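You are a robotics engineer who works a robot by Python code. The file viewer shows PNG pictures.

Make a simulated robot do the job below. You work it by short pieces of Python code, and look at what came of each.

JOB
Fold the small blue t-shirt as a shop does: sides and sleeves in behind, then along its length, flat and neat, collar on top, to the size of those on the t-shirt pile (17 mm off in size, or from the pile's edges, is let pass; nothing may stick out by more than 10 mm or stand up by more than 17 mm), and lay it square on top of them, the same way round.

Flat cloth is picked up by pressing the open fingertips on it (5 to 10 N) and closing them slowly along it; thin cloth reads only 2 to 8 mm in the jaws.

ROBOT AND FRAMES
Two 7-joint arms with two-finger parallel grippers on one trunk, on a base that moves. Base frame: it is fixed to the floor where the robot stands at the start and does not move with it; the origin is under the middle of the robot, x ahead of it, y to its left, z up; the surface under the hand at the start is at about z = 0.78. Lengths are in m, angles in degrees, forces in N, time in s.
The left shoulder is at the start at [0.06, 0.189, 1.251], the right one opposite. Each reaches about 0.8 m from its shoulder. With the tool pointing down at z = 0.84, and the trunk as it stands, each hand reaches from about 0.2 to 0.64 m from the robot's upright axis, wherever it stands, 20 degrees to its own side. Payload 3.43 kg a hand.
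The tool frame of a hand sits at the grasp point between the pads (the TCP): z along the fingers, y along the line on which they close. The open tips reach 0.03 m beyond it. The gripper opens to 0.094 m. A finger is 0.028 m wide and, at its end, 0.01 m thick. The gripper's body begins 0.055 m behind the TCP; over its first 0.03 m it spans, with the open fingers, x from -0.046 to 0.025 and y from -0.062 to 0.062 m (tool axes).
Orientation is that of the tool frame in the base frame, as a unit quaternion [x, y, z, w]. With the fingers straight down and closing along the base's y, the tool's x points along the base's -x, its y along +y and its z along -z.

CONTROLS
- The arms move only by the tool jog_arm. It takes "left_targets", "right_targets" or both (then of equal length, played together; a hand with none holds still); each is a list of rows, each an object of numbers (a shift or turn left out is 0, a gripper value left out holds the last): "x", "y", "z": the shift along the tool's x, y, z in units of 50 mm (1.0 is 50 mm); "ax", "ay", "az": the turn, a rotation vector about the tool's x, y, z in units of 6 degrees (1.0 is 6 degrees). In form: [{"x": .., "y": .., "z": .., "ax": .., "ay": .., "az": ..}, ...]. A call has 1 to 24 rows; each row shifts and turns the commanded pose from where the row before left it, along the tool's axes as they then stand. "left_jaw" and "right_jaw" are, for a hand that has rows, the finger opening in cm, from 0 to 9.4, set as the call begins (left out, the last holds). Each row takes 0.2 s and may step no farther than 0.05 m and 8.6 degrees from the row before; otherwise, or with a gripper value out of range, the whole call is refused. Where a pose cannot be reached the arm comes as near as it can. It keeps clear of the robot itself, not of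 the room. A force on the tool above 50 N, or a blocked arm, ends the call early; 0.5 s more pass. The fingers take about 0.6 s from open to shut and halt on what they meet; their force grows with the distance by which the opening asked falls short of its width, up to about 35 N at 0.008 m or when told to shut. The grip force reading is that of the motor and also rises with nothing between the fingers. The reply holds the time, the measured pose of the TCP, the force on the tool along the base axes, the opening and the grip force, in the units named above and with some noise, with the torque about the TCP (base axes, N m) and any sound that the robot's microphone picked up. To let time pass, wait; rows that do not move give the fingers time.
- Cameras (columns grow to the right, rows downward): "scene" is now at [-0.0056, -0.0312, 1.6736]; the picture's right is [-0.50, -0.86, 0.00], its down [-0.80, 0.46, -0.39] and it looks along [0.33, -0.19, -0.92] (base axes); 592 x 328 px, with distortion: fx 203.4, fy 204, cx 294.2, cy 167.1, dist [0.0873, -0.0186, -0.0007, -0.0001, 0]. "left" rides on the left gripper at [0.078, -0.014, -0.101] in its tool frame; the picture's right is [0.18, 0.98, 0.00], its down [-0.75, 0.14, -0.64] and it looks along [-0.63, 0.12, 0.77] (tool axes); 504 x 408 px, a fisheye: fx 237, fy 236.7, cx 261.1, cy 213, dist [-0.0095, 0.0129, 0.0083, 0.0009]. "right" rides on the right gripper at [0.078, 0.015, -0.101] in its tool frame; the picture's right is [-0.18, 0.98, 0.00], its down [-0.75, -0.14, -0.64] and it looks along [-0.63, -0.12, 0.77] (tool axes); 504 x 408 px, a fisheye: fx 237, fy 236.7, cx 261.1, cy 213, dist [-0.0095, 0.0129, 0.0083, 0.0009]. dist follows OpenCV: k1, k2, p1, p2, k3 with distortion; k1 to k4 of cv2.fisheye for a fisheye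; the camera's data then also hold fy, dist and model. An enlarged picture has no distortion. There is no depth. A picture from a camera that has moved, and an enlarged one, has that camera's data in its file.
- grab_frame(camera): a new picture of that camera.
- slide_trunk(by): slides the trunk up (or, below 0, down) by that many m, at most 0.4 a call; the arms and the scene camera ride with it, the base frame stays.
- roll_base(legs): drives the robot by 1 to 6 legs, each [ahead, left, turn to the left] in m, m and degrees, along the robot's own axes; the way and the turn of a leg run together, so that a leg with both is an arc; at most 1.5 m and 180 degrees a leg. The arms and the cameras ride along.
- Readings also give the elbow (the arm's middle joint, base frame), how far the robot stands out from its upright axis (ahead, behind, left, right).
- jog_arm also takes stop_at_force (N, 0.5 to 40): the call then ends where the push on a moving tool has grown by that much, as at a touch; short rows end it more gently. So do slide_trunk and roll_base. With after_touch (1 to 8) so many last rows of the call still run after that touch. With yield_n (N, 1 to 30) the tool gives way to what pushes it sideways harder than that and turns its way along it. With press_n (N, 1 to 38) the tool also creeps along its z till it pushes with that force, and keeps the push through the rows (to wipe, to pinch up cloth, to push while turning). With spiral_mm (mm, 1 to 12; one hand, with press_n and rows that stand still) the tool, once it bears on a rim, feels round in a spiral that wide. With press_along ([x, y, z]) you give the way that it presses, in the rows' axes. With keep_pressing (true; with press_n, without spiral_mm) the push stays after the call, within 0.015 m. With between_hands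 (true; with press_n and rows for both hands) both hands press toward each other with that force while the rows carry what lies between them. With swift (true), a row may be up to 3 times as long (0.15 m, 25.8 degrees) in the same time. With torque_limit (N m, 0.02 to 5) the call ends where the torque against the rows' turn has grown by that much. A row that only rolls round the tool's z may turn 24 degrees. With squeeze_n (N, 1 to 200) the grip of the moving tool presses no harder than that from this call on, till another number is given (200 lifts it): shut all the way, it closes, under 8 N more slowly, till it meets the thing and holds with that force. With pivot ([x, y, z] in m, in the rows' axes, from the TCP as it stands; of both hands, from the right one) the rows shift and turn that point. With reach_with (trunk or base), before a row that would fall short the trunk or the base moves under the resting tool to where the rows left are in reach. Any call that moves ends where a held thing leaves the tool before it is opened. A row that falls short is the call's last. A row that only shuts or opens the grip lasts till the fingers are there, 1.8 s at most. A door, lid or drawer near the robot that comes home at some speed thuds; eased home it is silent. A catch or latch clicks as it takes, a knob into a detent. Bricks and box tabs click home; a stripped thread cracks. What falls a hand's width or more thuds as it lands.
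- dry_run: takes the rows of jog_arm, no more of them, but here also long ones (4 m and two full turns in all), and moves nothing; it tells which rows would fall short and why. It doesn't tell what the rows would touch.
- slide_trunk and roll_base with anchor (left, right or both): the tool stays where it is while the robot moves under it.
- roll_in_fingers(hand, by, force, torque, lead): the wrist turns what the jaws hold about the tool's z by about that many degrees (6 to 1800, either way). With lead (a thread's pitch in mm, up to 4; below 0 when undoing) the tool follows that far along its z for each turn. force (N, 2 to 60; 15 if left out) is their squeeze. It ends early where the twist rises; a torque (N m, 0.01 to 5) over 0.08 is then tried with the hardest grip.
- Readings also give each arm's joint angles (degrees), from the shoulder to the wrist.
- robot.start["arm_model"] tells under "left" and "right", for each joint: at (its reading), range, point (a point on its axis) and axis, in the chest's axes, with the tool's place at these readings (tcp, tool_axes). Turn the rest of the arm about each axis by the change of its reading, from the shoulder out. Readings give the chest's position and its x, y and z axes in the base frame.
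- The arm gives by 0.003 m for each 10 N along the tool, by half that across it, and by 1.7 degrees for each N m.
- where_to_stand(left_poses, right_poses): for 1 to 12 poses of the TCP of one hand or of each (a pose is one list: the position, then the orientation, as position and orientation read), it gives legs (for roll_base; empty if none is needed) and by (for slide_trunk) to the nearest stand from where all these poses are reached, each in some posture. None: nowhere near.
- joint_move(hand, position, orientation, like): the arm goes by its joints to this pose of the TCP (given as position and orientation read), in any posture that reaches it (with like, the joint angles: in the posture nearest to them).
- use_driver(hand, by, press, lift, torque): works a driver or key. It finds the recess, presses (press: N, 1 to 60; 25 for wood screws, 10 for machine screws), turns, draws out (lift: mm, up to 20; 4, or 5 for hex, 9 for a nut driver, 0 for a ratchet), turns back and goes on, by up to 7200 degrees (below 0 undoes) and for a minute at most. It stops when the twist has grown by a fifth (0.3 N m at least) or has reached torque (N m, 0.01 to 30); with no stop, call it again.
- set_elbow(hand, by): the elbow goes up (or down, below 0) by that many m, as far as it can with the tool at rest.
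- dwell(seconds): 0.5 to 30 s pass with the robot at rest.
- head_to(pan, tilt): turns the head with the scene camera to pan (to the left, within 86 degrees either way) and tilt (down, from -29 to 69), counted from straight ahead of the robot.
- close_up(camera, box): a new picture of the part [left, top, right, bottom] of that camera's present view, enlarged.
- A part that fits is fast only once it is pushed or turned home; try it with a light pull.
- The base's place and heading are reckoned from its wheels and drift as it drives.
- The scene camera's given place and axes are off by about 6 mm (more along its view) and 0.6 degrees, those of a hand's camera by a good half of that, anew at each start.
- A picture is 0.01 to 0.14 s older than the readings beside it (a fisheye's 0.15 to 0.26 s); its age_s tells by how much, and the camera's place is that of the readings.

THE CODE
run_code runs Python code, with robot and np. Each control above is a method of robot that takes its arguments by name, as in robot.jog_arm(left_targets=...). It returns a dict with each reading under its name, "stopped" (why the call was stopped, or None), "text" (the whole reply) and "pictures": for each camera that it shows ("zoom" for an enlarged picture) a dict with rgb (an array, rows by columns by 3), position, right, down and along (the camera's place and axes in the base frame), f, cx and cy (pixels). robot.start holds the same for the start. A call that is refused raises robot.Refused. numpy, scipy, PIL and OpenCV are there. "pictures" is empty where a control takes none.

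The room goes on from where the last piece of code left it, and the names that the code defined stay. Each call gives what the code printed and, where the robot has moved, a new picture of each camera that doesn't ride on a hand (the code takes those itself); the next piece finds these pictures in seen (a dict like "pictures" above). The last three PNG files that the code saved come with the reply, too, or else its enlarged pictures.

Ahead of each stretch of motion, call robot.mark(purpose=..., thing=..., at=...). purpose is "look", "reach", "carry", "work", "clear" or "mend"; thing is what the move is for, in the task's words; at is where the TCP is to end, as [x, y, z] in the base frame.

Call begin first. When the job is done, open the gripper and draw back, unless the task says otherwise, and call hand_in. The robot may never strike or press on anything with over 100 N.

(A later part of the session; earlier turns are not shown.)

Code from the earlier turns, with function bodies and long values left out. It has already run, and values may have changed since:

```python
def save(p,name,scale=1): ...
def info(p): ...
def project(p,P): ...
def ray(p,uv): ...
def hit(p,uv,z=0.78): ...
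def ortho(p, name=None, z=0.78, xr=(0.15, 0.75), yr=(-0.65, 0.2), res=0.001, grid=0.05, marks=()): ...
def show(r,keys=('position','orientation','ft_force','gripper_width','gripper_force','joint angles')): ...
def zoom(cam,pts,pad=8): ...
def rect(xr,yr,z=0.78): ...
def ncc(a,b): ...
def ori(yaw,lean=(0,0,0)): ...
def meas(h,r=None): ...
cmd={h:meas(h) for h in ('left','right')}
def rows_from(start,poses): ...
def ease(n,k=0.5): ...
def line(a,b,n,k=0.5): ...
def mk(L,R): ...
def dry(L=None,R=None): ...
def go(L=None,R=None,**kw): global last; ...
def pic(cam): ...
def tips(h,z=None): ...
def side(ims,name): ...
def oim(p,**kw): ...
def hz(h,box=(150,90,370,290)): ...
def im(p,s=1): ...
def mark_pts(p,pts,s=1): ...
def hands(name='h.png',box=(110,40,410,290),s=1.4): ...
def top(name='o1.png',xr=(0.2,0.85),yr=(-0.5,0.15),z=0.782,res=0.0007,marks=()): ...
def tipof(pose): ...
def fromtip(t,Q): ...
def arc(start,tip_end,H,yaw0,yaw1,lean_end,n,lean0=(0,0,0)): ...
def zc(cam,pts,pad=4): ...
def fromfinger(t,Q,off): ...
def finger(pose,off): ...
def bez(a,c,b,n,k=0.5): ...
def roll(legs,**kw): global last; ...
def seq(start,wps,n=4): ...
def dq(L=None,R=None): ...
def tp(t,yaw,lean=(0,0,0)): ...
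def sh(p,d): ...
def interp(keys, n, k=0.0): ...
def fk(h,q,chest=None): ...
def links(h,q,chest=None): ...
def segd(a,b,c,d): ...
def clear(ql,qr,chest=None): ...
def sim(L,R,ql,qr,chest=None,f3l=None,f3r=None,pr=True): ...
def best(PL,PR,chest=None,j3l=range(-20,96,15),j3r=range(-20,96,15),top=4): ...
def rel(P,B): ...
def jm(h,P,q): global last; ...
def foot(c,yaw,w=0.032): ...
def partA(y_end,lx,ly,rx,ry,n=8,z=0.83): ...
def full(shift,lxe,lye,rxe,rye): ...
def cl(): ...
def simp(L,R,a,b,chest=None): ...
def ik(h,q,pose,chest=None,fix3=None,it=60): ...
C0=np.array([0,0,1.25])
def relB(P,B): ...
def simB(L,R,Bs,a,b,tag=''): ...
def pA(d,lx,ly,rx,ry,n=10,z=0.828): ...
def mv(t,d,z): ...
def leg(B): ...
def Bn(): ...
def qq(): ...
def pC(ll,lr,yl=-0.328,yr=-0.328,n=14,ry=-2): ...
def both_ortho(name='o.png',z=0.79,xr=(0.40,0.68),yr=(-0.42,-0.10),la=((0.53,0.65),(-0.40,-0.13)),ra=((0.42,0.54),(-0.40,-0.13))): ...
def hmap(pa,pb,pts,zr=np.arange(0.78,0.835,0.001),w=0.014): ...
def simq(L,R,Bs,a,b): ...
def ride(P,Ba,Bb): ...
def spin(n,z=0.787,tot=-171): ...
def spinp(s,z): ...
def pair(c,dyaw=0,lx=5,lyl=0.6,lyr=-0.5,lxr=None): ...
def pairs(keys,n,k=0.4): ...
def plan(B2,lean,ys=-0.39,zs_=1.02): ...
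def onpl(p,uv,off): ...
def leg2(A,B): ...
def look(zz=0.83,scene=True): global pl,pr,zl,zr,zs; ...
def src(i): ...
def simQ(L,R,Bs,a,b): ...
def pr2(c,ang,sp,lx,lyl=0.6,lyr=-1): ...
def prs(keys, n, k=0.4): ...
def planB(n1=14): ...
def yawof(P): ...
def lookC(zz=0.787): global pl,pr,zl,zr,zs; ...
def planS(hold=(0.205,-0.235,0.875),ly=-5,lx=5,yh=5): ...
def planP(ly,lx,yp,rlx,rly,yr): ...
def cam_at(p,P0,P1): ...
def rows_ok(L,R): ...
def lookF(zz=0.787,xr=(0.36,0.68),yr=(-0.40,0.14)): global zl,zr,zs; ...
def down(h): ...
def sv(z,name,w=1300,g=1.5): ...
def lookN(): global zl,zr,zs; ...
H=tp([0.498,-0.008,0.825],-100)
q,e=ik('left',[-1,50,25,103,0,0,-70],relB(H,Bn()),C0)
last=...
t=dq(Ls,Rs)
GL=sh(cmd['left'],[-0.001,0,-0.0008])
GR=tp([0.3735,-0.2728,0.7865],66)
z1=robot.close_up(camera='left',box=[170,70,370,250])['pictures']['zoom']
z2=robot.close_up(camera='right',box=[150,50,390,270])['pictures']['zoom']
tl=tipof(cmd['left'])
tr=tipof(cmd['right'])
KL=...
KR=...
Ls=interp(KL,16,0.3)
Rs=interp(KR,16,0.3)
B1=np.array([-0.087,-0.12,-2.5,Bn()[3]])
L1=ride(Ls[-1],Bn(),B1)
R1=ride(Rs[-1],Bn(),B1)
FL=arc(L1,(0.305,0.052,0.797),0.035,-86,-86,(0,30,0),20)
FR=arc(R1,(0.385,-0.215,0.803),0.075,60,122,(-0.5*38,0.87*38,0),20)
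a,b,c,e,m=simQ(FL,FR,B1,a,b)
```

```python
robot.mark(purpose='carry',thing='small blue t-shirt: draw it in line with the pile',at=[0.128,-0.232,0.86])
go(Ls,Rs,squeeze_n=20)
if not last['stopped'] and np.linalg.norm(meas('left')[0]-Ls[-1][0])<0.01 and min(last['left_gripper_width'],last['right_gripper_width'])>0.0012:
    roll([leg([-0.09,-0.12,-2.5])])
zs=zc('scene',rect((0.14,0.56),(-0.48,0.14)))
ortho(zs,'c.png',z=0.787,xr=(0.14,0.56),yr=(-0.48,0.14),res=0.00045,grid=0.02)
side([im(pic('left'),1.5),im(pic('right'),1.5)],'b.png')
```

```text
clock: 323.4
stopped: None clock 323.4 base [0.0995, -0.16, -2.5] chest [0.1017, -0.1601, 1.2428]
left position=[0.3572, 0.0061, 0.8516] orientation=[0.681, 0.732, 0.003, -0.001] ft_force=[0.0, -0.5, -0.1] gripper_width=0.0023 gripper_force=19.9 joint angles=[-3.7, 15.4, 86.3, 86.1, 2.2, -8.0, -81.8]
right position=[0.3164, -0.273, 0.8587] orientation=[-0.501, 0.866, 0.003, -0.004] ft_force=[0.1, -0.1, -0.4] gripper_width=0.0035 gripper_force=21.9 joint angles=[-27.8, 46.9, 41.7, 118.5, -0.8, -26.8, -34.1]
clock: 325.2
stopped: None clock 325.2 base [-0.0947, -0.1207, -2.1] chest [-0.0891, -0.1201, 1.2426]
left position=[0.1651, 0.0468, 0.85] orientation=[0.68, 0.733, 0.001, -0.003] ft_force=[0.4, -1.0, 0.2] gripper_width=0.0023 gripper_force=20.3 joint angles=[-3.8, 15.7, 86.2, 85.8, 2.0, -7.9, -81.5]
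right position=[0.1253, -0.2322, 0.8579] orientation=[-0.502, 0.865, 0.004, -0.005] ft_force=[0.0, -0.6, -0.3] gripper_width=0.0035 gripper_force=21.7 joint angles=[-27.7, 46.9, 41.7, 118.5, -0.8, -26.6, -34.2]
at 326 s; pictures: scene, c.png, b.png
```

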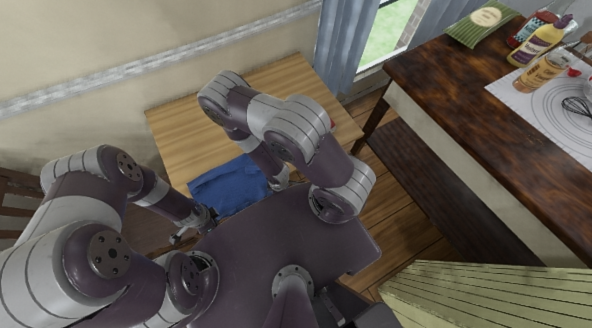

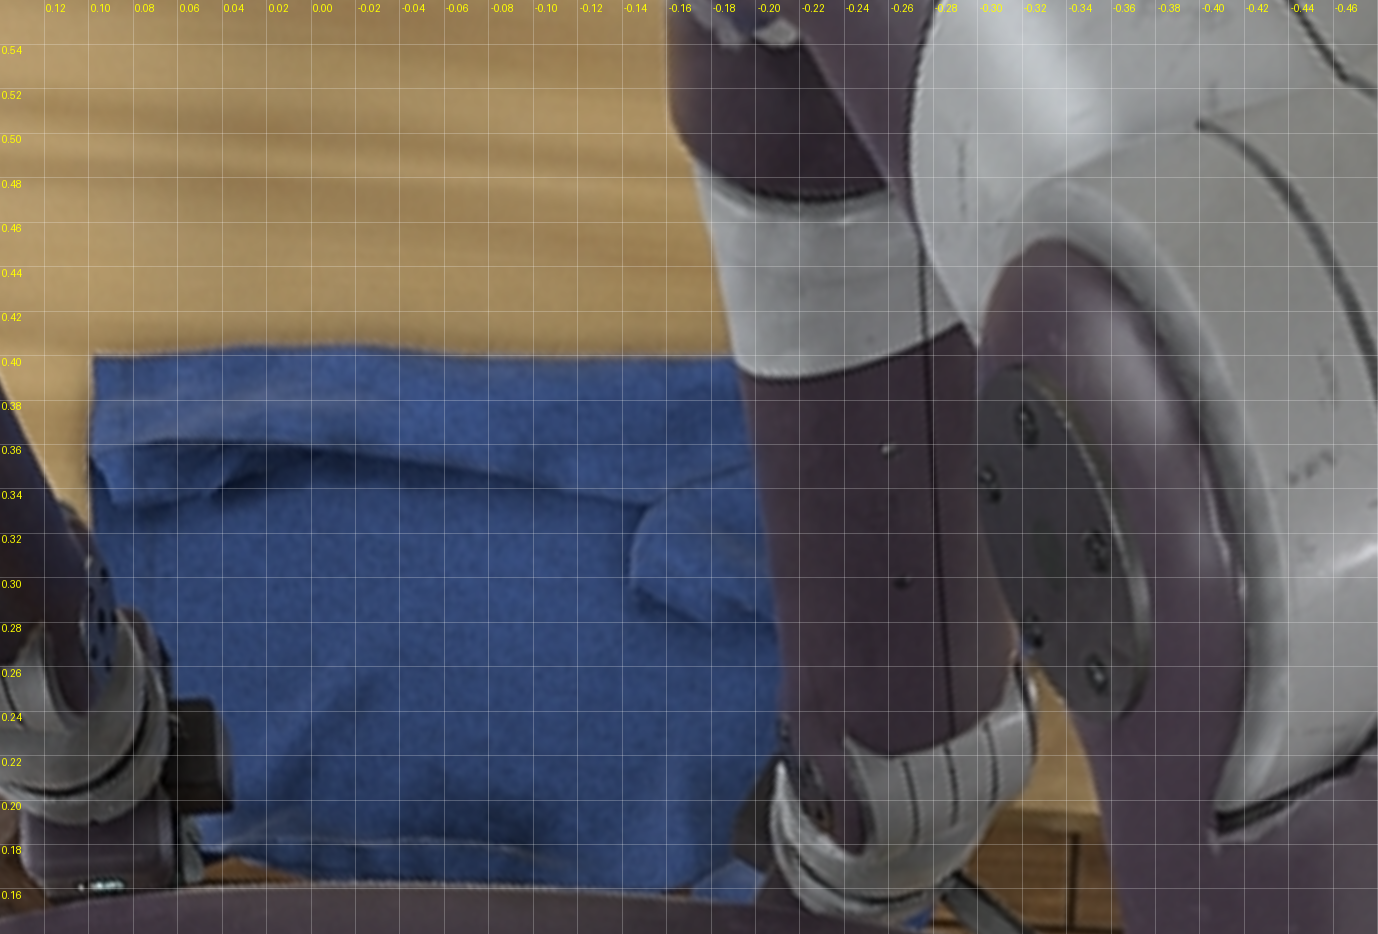

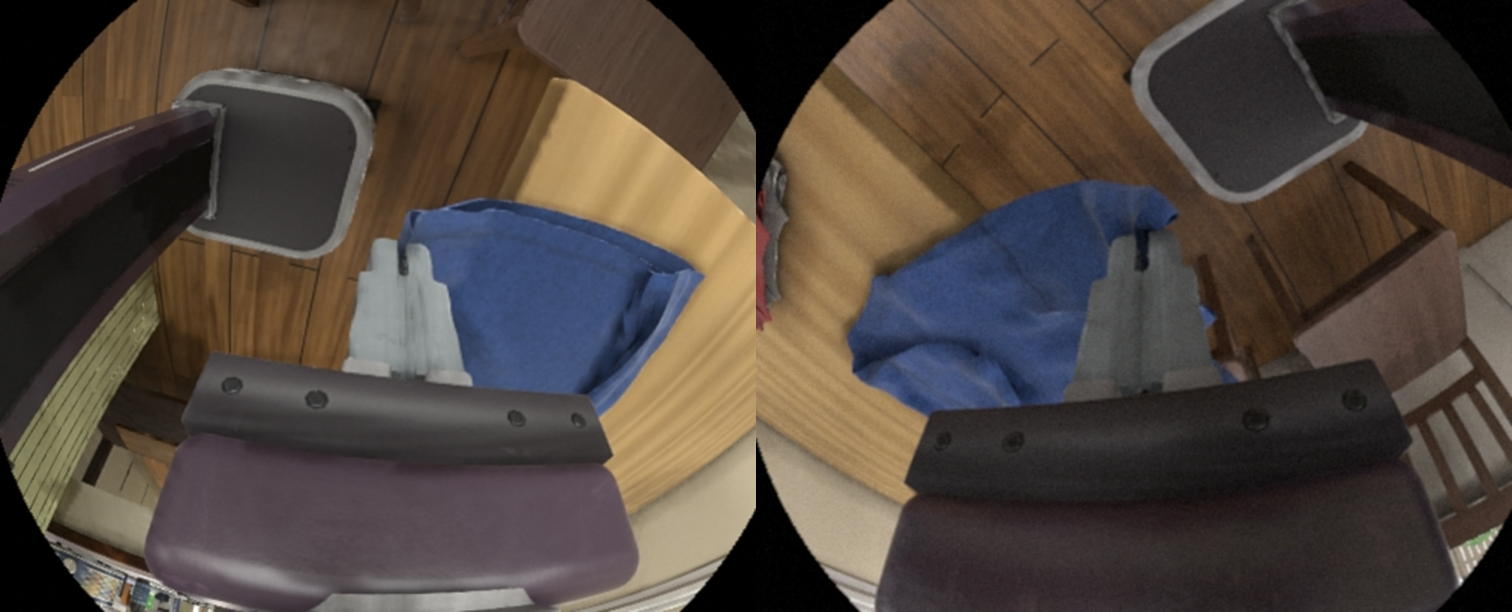

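```python
zl=zc('left',rect((0.2,0.42),(-0.03,0.11))); zr=zc('right',rect((0.2,0.44),(-0.37,-0.22)))
side([oim(zl,z=0.787,xr=(0.16,0.46),yr=(-0.08,0.12),res=0.0004,grid=0.02),oim(zr,z=0.787,xr=(0.16,0.46),yr=(-0.44,-0.16),res=0.0004,grid=0.02)],'a.png')
p=pic('scene')
for px in ((380,290),(420,262),(590,270),(455,325)):
    print(px,[hit(p,px,z).round(2) for z in (0.0,0.8)])
```

```text
(380, 290) [array([-0.6 , -0.53,  0.  ]), array([-0.36, -0.35,  0.8 ])]
(420, 262) [array([-0.62, -0.89,  0.  ]), array([-0.37, -0.54,  0.8 ])]
(590, 270) [array([-1.23, -1.81,  0.  ]), array([-0.69, -1.01,  0.8 ])]
(455, 325) [array([-0.98, -0.8 ,  0.  ]), array([-0.56, -0.49,  0.8 ])]
at 326 s; pictures: a.png
```

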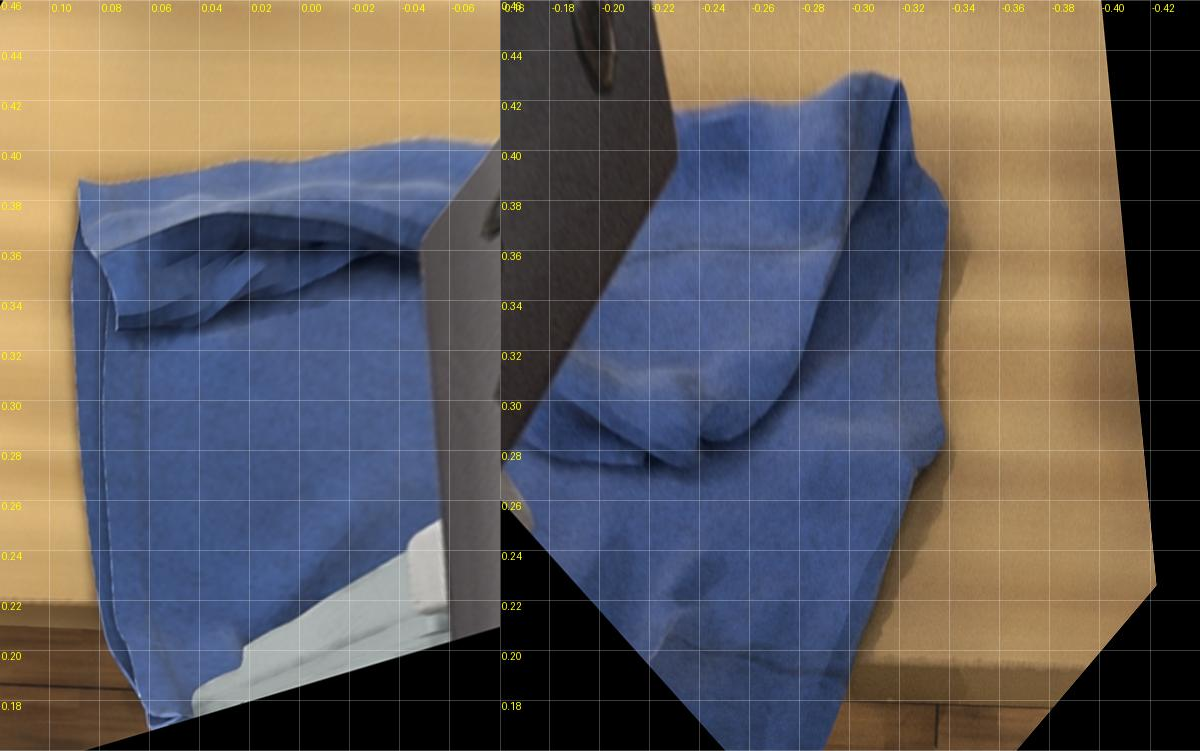

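```python
for h in cmd: cmd[h]=meas(h)
for tR in (40,35,30):
    FL=arc(cmd['left'],(0.272,0.064,0.797),0.031,-86,-88,(0,28,0),20)
    FR=arc(cmd['right'],(0.333,-0.210,0.804),0.072,60,120,(-0.5*tR,0.87*tR,0),20)
    t=dq(FL,FR); print(tR,t[:200], simQ(FL,FR,Bn(),*qq()))
print([round(float(np.linalg.norm(tipof(a)-tipof(b))),3) for a,b in zip(FL,FR)])
```

```text
40 right hand would fall short: row 8, 9, 10, 11, 12, 13, 14, 15, 16, 17, 18 (row 8: the arm can't take that pose from this posture; short by 0.015 m and 5.0 degrees; no clear posture reaches the last po (array([  1.66674373,  90.64200581, -20.55690203,  98.82246827,   0.27286018,  39.16954006, -87.81846201]), array([-21.22524529,  75.76689771,  -4.4890962 ,  81.09752019,  -8.12462938,  55.        , -94.84519915]), 100, 0.098, 0)
35 right hand would fall short: row 8, 9, 10, 11, 12, 13, 14, 15, 16, 17, 18 (row 8: the arm can't take that pose from this posture; short by 0.008 m and 2.0 degrees; no clear posture reaches the last po (array([  1.66674373,  90.64200581, -20.55690203,  98.82246827,   0.27286018,  39.16954006, -87.81846201]), array([-20.96632645,  80.3224017 ,  -4.99116513,  79.93175734,  -7.4621709 ,  55.        , -95.55779261]), 100, 0.1118, 0)
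30 right hand would fall short: row 16, 17, 18, 20 (row 16: joint 3, 6 at its end (1 is at the shoulder); short by 0.009 m and 2.0 degrees; no clear posture reaches the last pose from here; it does with  (array([  1.66674373,  90.64200581, -20.55690203,  98.82246827,   0.27286018,  39.16954006, -87.81846201]), array([ -20.33106794,   54.7931992 ,   -7.17949738,  129.22260459,   70.75748397,   -2.86575098, -172.        ]), 100, 0.202, 0)
[0.282, 0.282, 0.282, 0.282, 0.282, 0.282, 0.282, 0.281, 0.281, 0.281, 0.281, 0.281, 0.281, 0.281, 0.281, 0.281, 0.281, 0.281, 0.281, 0.281]
at 326 s; pictures: scene
```

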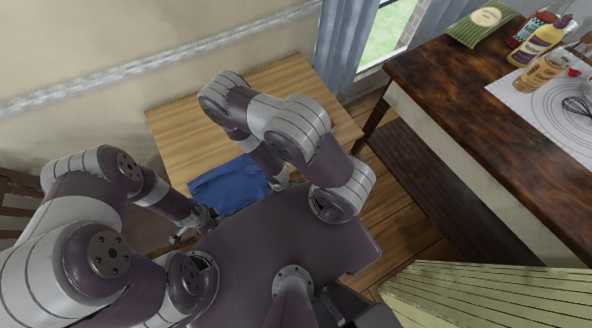

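```python
def arc2(start,tip_end,H,yaw0,yaw1,lean_end,n,px=(0,1),py=(0,1)):
    t0=tipof(start); t1=np.asarray(tip_end,float); out=[]
    ss=lambda u,p:(lambda w:w*w*(3-2*w)*0.5+0.5*w)(np.clip((u-p[0])/(p[1]-p[0]),0,1))
    for s in ease(n,0.6):
        th=np.pi*s; u=0.5-0.5*np.cos(th)
        t=t0+(t1-t0)*u; t[2]+=H*np.sin(th)
        out.append(tp(t,yaw0+(yaw1-yaw0)*u,(lean_end[0]*ss(s,px),lean_end[1]*ss(s,py),0)))
    return out
print(last['right_elbow'])
for le,px,py in [((0,32),(0,1),(0,1)),((-10,30),(0.6,1),(0,1)),((-15,28),(0.6,1),(0.1,1)),((-15,28),(0.6,1),(0.45,1)),((0,30),(0.6,1),(0.45,1)),((8,30),(0,1),(0,1)),((-12,22),(0.6,1),(0.2,1))]:
    FR=arc2(cmd['right'],(0.333,-0.210,0.804),0.072,60,116,le,20,px,py)
    try: t=dq(FL,FR)
    except Exception as e: t=str(e)
    print(le,px,py,t[:170], simQ(FL,FR,Bn(),*qq())[1].round(0))
```

```text
[0.207, -0.193, 1.321]
(0, 32) (0, 1) (0, 1) right hand would fall short: row 8, 10, 11, 12, 13, 14, 15, 16, 18 (row 8: the arm can't take that pose from this posture; short by 0.008 m and 2.0 degrees; no clear post [ -13.   83.   -7.   72. -164.  -58.   65.]
(-10, 30) (0.6, 1) (0, 1) right hand would fall short: row 8, 10, 11, 12, 13, 14, 15, 16, 17, 18, 19 (row 8: the arm can't take that pose from this posture; short by 0.006 m and 2.0 degrees; no cl [ -17.   68.   -7.   94. -164.  -48.   70.]
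(-15, 28) (0.6, 1) (0.1, 1) right hand would fall short: row 9, 11, 12, 13, 14, 15, 16, 17, 18, 19 (row 9: the arm can't take that pose from this posture; short by 0.017 m and 5.0 degrees; no clear  [ -22.   63.   -7.  108. -164.  -42.   75.]
(-15, 28) (0.6, 1) (0.45, 1) right hand would fall short: row 17, 18, 19, 20 (row 17: joint 6 at its end (1 is at the shoulder); short by 0.006 m and 2.0 degrees; no clear posture reaches the last po [-20.  92. -19.  79.  -6.  55. -93.]
(0, 30) (0.6, 1) (0.45, 1) right hand would fall short: row 18, 19, 20 (row 18: joint 6 at its end (1 is at the shoulder); short by 0.009 m and 2.0 degrees; no clear posture reaches the last pose f [ -14.   85.   -8.   70.    7.   55. -110.]
(8, 30) (0, 1) (0, 1) right hand would fall short: row 9, 15, 17 (row 9: the arm can't take that pose from this posture; short by 0.018 m and 5.0 degrees; no clear posture reaches the last pos [ -10.   94.  -12.   68. -164.  -59.   61.]
(-12, 22) (0.6, 1) (0.2, 1) every row is in reach [ -21.   64.   -7.  111. -164.  -33.   71.]
at 326 s; pictures: scene
```

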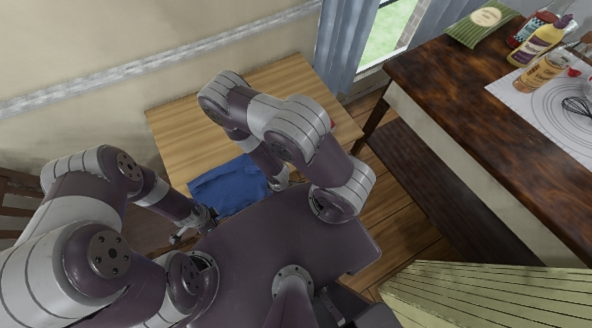

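```python
ok=None
for le in ((-14,25),(-13,23),(-12,21)):
    FR=arc2(cmd['right'],(0.333,-0.210,0.803),0.072,60,116,le,20,(0.6,1),(0.45,1))
    t=dq(FL,FR); q=simQ(FL,FR,Bn(),*qq()); print(le,t[:120],q[1].round(0),q[2:])
    if 'every row' in t and ok is None and abs(q[1][4])<60: ok=FR
if ok:
    robot.mark(purpose='work',thing='small blue t-shirt: fold the near side and sleeve in',at=[float(v) for v in ok[-1][0]])
    go(FL,ok)
    def lookG(zz=0.79):
        global zl,zr,zs
        zs=zc('scene',rect((0.18,0.46),(-0.40,0.13))); ortho(zs,'c.png',z=zz,xr=(0.16,0.48),yr=(-0.40,0.14),res=0.0004,grid=0.02)
        zl=zc('left',rect((0.2,0.41),(0.0,0.10))); zr=zc('right',rect((0.2,0.43),(-0.35,-0.19)))
        side([oim(zl,z=zz,xr=(0.18,0.44),yr=(-0.08,0.12),res=0.0004,grid=0.02),oim(zr,z=zz,xr=(0.18,0.44),yr=(-0.38,-0.12),res=0.0004,grid=0.02)],'a.png')
        side([im(pic('left'),1.5),im(pic('right'),1.5)],'b.png')
    lookG()
```

```text
(-14, 25) right hand would fall short: row 18, 19, 20 (row 18: joint 6 at its end (1 is at the shoulder); short by 0.005 m and 1.0 [-20.  96. -17.  78.  -6.  55. -93.] (100, 0.0407, 0)
(-13, 23) every row is in reach [-20.  92. -12.  71.  -6.  55. -93.] (100, 0.0024, 0)
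(-12, 21) every row is in reach [-20.  94. -19.  77.  -6.  52. -93.] (100, 0.0001, 3)
clock: 332.6
stopped: None clock 332.6 base [-0.0948, -0.1207, -2.1] chest [-0.0909, -0.1196, 1.2424]
left position=[0.2841, 0.0642, 0.825] orientation=[0.674, 0.699, -0.166, -0.173] ft_force=[-0.1, -0.7, 0.3] gripper_width=0.0023 gripper_force=20.7 joint angles=[2.0, 84.0, -9.4, 94.9, 0.2, 38.1, -87.8]
right position=[0.3412, -0.2029, 0.834] orientation=[0.827, -0.516, -0.107, 0.196] ft_force=[0.0, -0.1, -0.7] gripper_width=0.0032 gripper_force=21.1 joint angles=[-20.6, 87.0, -5.2, 68.9, -5.9, 54.7, -93.3]
at 333 s; pictures: scene, c.png, a.png, b.png
```

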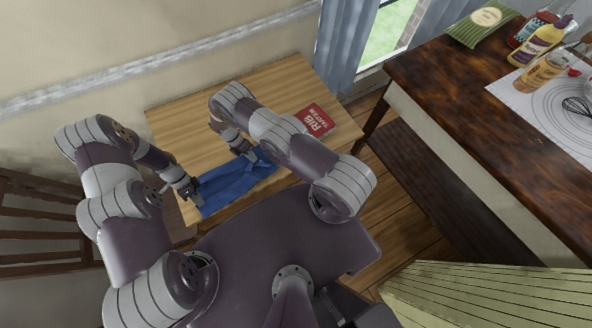

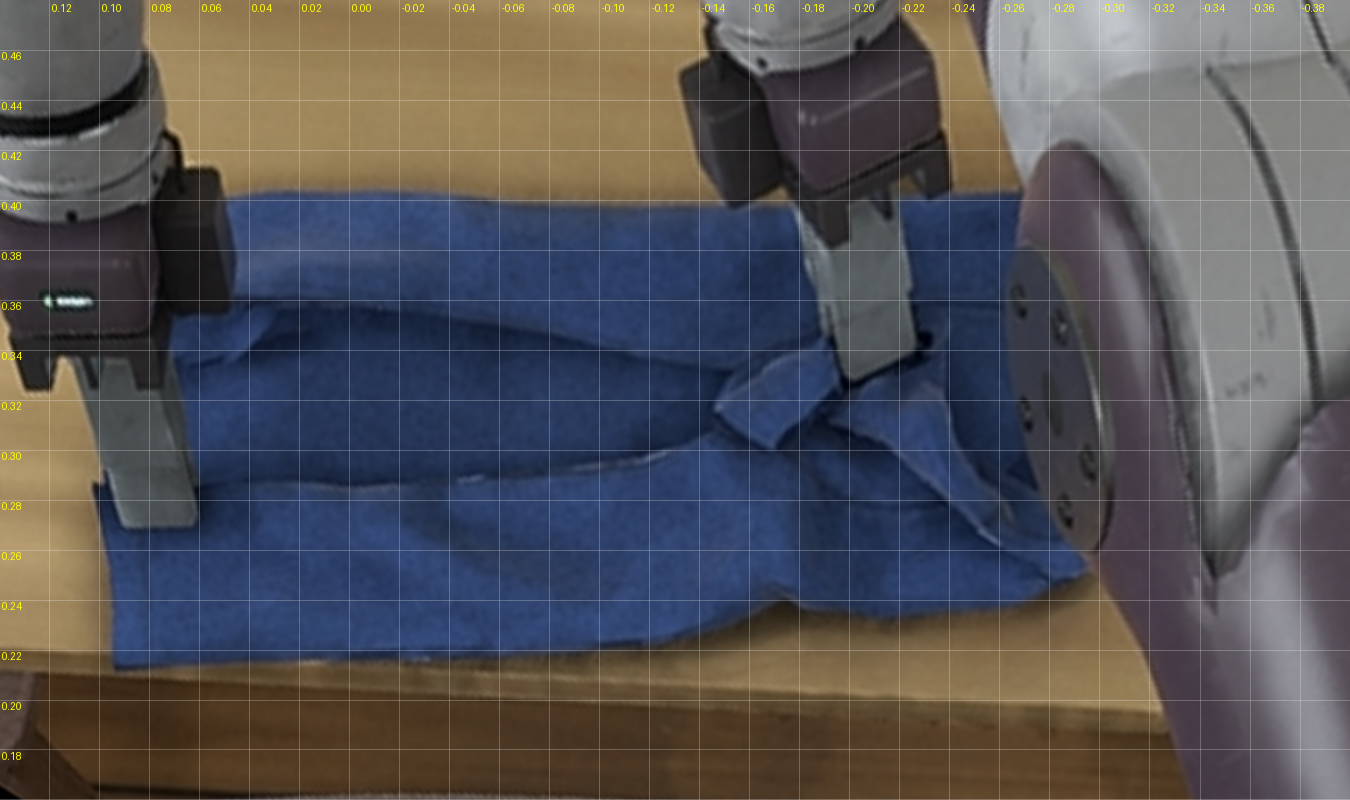

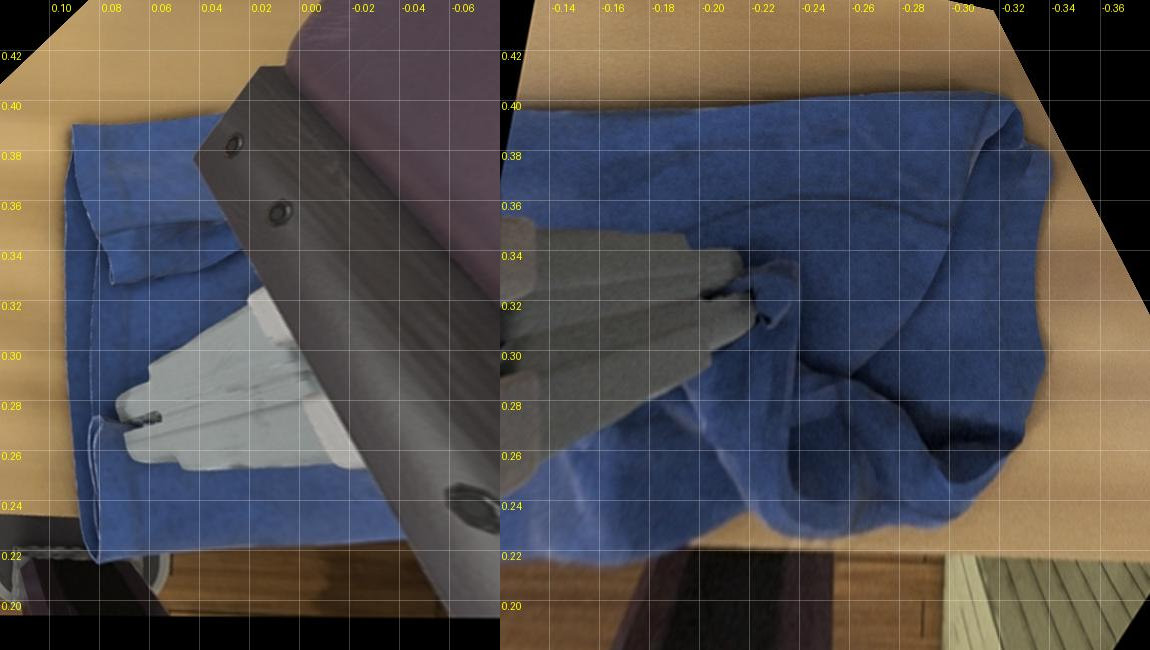

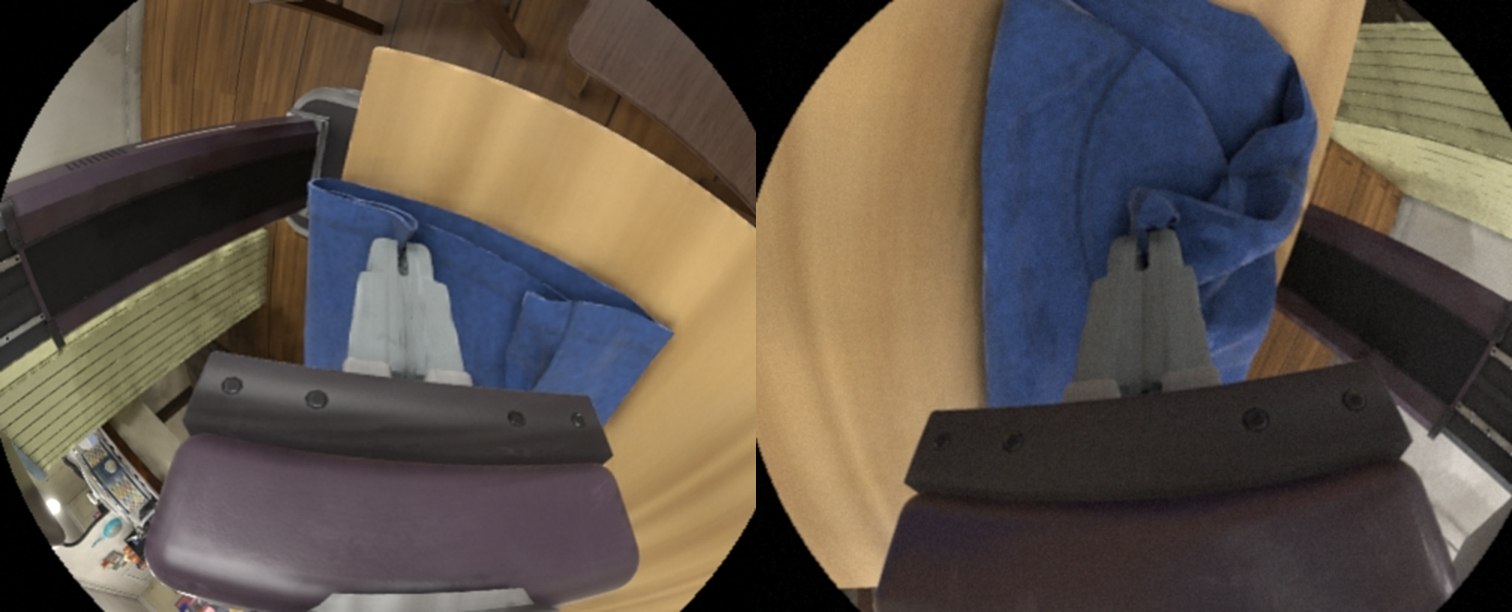

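```python
z2=robot.close_up(camera='right',box=[230,0,400,240])['pictures']['zoom']; sv(z2,'a.png',1000,1.9)
z3=zc('scene',rect((0.21,0.38),(-0.33,-0.12),0.80),pad=2); sv(z3,'b.png',1100,1.7)
print(z2['position'])
```

```text
[ 0.4018 -0.2563  0.9324]
at 333 s; pictures: a.png, b.png
```

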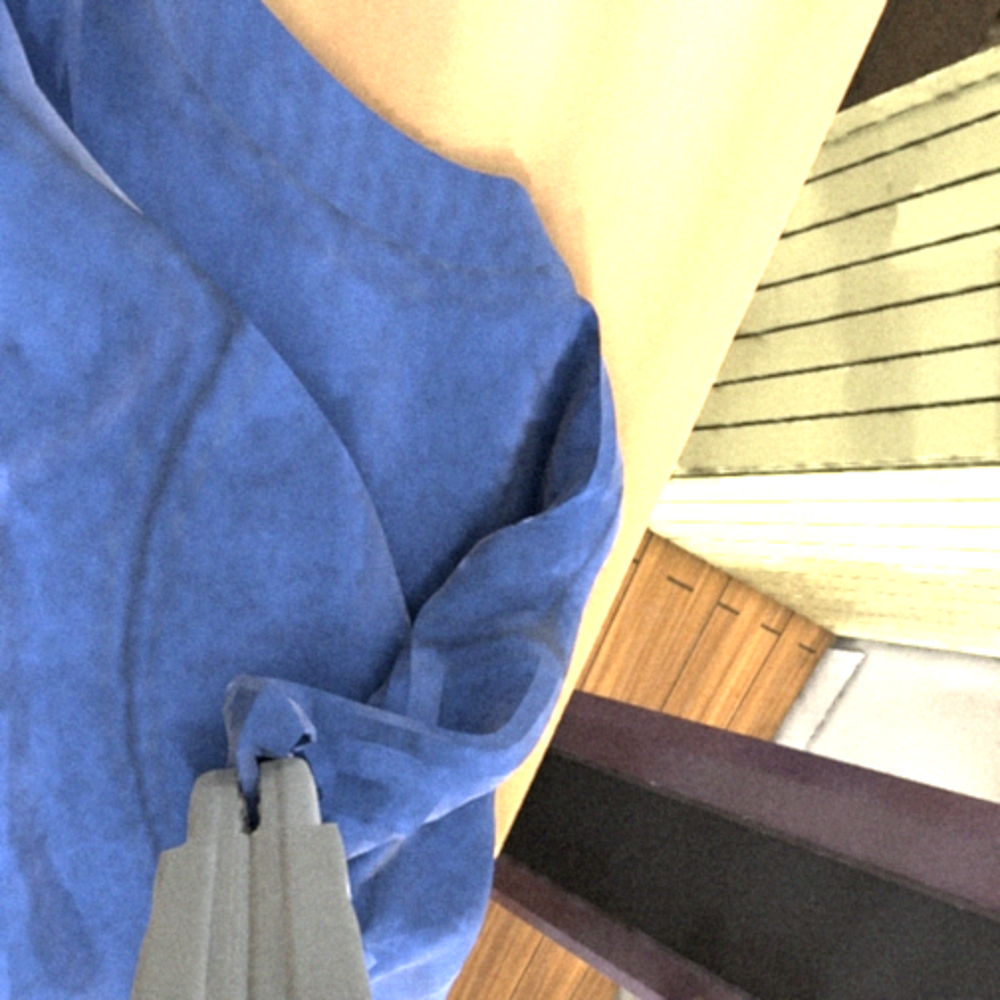

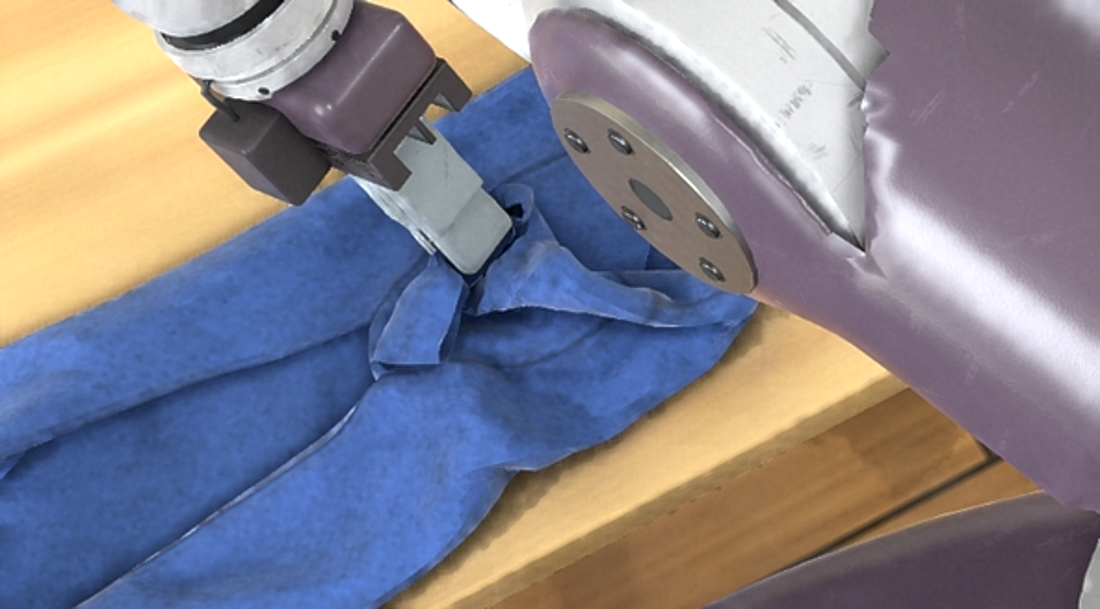

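```python
for h in cmd: cmd[h]=meas(h)
tl=tipof(cmd['left']); tr=tipof(cmd['right'])
KL=[[0,*tl,-88,0,28],[0.3,0.256,0.063,0.817,-88,0,18],[0.55,0.225,0.059,0.832,-87,0,9],[0.8,0.192,0.053,0.829,-86,0,2],[1,0.175,0.049,0.822,-86,0,0]]
KR=[[0,*tr,116,-13,23],[0.25,0.305,-0.211,0.842,106,-4,10],[0.5,0.245,-0.216,0.878,91,0,0],[0.78,0.170,-0.225,0.866,72,0,0],[1,0.132,-0.231,0.835,62,0,0]]
Ls=interp(KL,14,0.4); Rs=interp(KR,14,0.4)
t=dq(Ls,Rs); q=simQ(Ls,Rs,Bn(),*qq()); print(t[:200],q[0].round(0),q[1].round(0),q[2:])
print([round(float(np.linalg.norm(tipof(a)-tipof(b))),3) for a,b in zip(Ls,Rs)])
if 'every row' in t and abs(q[1][4])<60:
    robot.mark(purpose='mend',thing='small blue t-shirt: near side fold',at=[float(v) for v in Rs[-1][0]])
    go(Ls,Rs)
    zl=zc('left',rect((0.2,0.42),(-0.03,0.11))); zr=zc('right',rect((0.2,0.44),(-0.37,-0.22)))
    side([oim(zl,z=0.787,xr=(0.16,0.46),yr=(-0.08,0.12),res=0.0004,grid=0.02),oim(zr,z=0.787,xr=(0.16,0.46),yr=(-0.44,-0.16),res=0.0004,grid=0.02)],'a.png')
    zs=zc('scene',rect((0.14,0.46),(-0.40,0.14))); ortho(zs,'c.png',z=0.787,xr=(0.14,0.46),yr=(-0.40,0.14),res=0.00045,grid=0.02)
```

```text
every row is in reach [ -3.  64.  15. 131.   0. -30. -81.] [-27.  57.  25. 129.  -0. -30. -37.] (93, 0.0001, 6)
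[0.28, 0.28, 0.28, 0.279, 0.28, 0.28, 0.28, 0.28, 0.281, 0.282, 0.282, 0.283, 0.283, 0.284]
clock: 336.3
stopped: None clock 336.3 base [-0.0948, -0.1207, -2.1] chest [-0.0919, -0.1197, 1.2494]
left position=[0.1746, 0.0492, 0.8525] orientation=[0.683, 0.73, -0.002, 0.002] ft_force=[0.5, -0.5, 0.1] gripper_width=0.0023 gripper_force=20.1 joint angles=[-2.3, 58.8, 25.5, 123.9, -0.6, -28.4, -81.1]
right position=[0.1314, -0.2315, 0.8645] orientation=[-0.514, 0.858, 0.0, 0.002] ft_force=[-0.1, -0.6, -0.4] gripper_width=0.0032 gripper_force=21.3 joint angles=[-27.2, 61.5, 18.9, 131.6, 0.0, -32.3, -37.0]
at 336 s; pictures: scene, a.png, c.png
```

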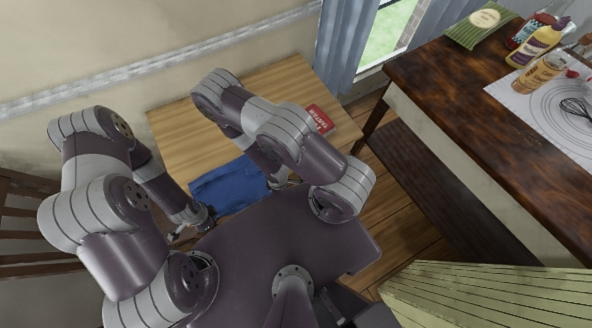

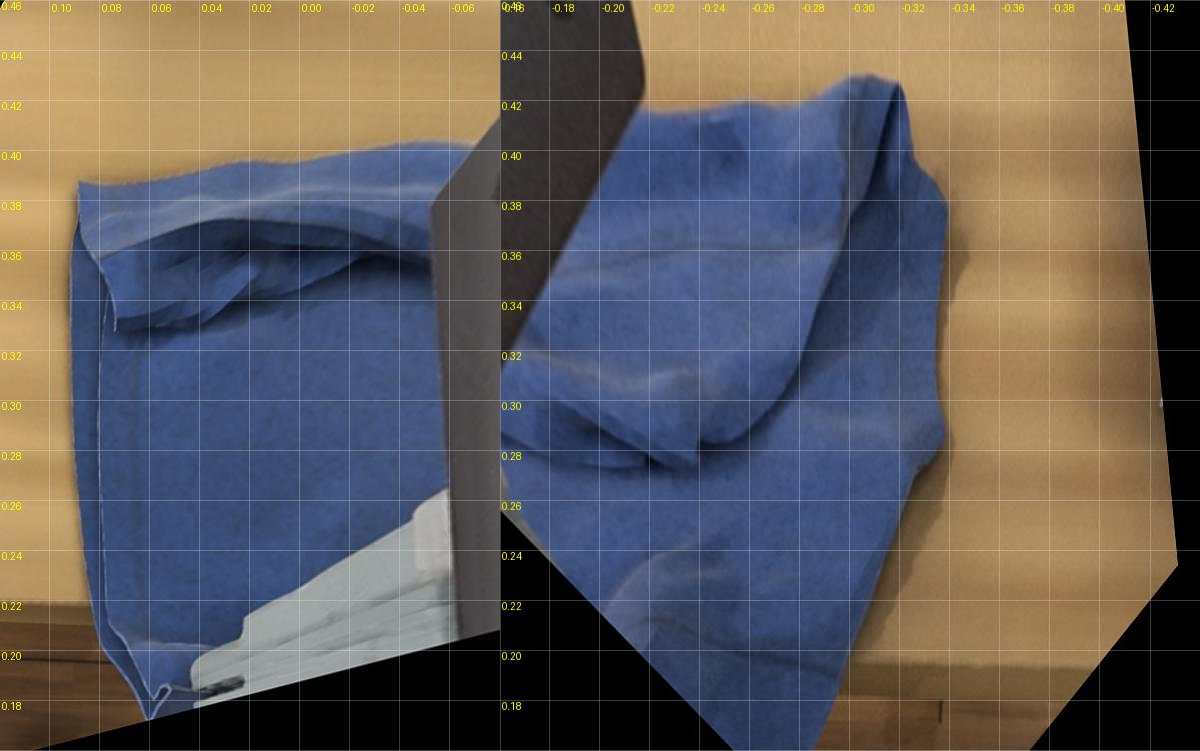

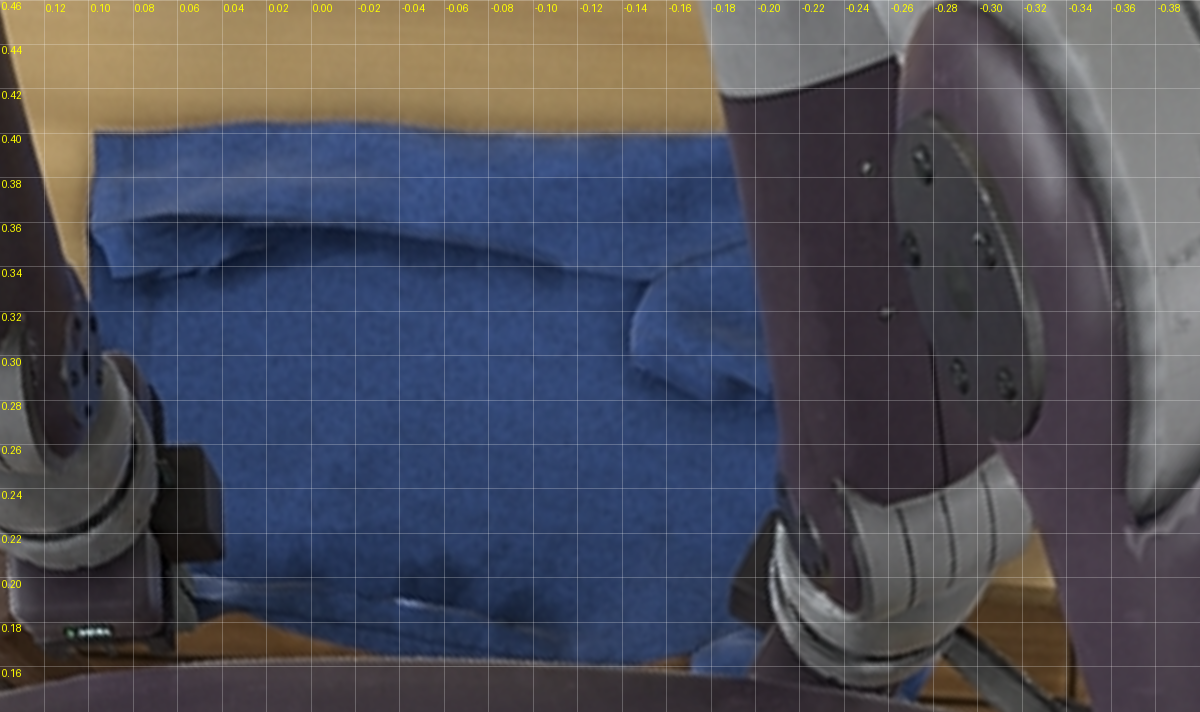

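```python
for h in cmd: cmd[h]=meas(h)
tl=tipof(cmd['left']); tr=tipof(cmd['right'])
KL=[[0,*tl,-86,0,0],[0.22,0.195,0.052,0.830,-86,0,2],[0.42,0.215,0.055,0.832,-87,0,7],[0.62,0.238,0.058,0.823,-87,0,15],[0.8,0.256,0.061,0.810,-88,0,22],[1,0.272,0.064,0.797,-88,0,28]]
KR=[[0,*tr,62,0,0],[0.22,0.175,-0.229,0.858,73,0,0],[0.42,0.215,-0.226,0.867,84,0,0],[0.62,0.255,-0.222,0.850,95,0,3],[0.8,0.293,-0.216,0.823,105,-4,12],[1,0.330,-0.209,0.804,114,-12,22]]
Ls=interp(KL,20,0.4); Rs=interp(KR,20,0.4)
t=dq(Ls,Rs); q=simQ(Ls,Rs,Bn(),*qq()); print(t[:200],q[0].round(0),q[1].round(0),q[2:])
print([round(float(np.linalg.norm(tipof(a)-tipof(b))),3) for a,b in zip(Ls,Rs)])
if 'every row' in t and abs(q[1][4])<60:
    robot.mark(purpose='work',thing='small blue t-shirt: fold the near side and sleeve in',at=[float(v) for v in Rs[-1][0]])
    go(Ls,Rs); lookG()
```

```text
every row is in reach [  2.  91. -18.  96.   0.  40. -88.] [ -21.   71.   -8.  106. -164.  -34.   74.] (92, 0.1802, 0)
[0.284, 0.284, 0.283, 0.283, 0.283, 0.283, 0.283, 0.283, 0.283, 0.283, 0.282, 0.282, 0.281, 0.28, 0.28, 0.28, 0.279, 0.279, 0.279, 0.279]
at 336 s; pictures: scene
```

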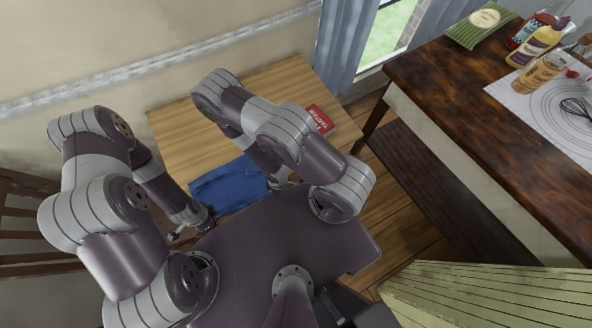

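```python
ok=None
for l62,l8 in (((0,0),(-2,7)),((-1,3),(-4,12)),((0,0),(0,0)),((-1.5,4),(-5,13))):
    KR=[[0,*tr,62,0,0],[0.2,0.175,-0.229,0.858,73,0,0],[0.38,0.215,-0.226,0.867,84,0,0],[0.56,0.255,-0.222,0.850,95,*l62],[0.74,0.293,-0.216,0.823,105,*l8],[1,0.330,-0.209,0.804,114,-12,22]]
    KL=[[0,*tl,-86,0,0],[0.2,0.195,0.052,0.830,-86,0,2],[0.38,0.215,0.055,0.832,-87,0,7],[0.56,0.238,0.058,0.823,-87,0,15],[0.74,0.256,0.061,0.810,-88,0,22],[1,0.272,0.064,0.797,-88,0,28]]
    Ls=interp(KL,21,0.3); Rs=interp(KR,21,0.3)
    t=dq(Ls,Rs); q=simQ(Ls,Rs,Bn(),*qq()); print(t[:200],q[0].round(0),q[1].round(0),q[2:])
    if 'every row' in t and abs(q[1][4])<60 and ok is None: ok=(Ls,Rs)
if ok:
    robot.mark(purpose='work',thing='small blue t-shirt: fold the near side and sleeve in',at=[float(v) for v in ok[1][-1][0]])
    go(*ok); lookG()
```

```text
every row is in reach [  2.  87. -11.  92.   0.  40. -88.] [-20.  91. -10.  70.  -5.  54. -92.] (93, 0.0001, 1)
every row is in reach [  2.  87. -11.  92.   0.  40. -88.] [-20.  91.  -9.  70.  -5.  54. -92.] (93, 0.0001, 1)
every row is in reach [  2.  87. -11.  92.   0.  40. -88.] [-20.  91. -11.  70.  -5.  54. -92.] (93, 0.0001, 1)
every row is in reach [  2.  87. -11.  92.   0.  40. -88.] [-20.  94. -16.  73.  -5.  54. -92.] (93, 0.0001, 1)
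clock: 341.1
stopped: None clock 341.1 base [-0.0948, -0.1207, -2.1] chest [-0.0907, -0.1195, 1.2504]
left position=[0.2861, 0.065, 0.8228] orientation=[0.671, 0.7, -0.168, -0.175] ft_force=[0.2, -0.5, 0.3] gripper_width=0.0023 gripper_force=20.5 joint angles=[2.1, 83.4, -4.1, 89.6, 0.1, 39.0, -87.5]
right position=[0.3414, -0.2023, 0.8311] orientation=[0.82, -0.531, -0.102, 0.19] ft_force=[-0.3, -0.6, 0.3] gripper_width=0.0032 gripper_force=21.2 joint angles=[-20.6, 88.5, -5.5, 68.6, -5.7, 53.0, -91.5]
at 341 s; pictures: scene, c.png, a.png, b.png
```

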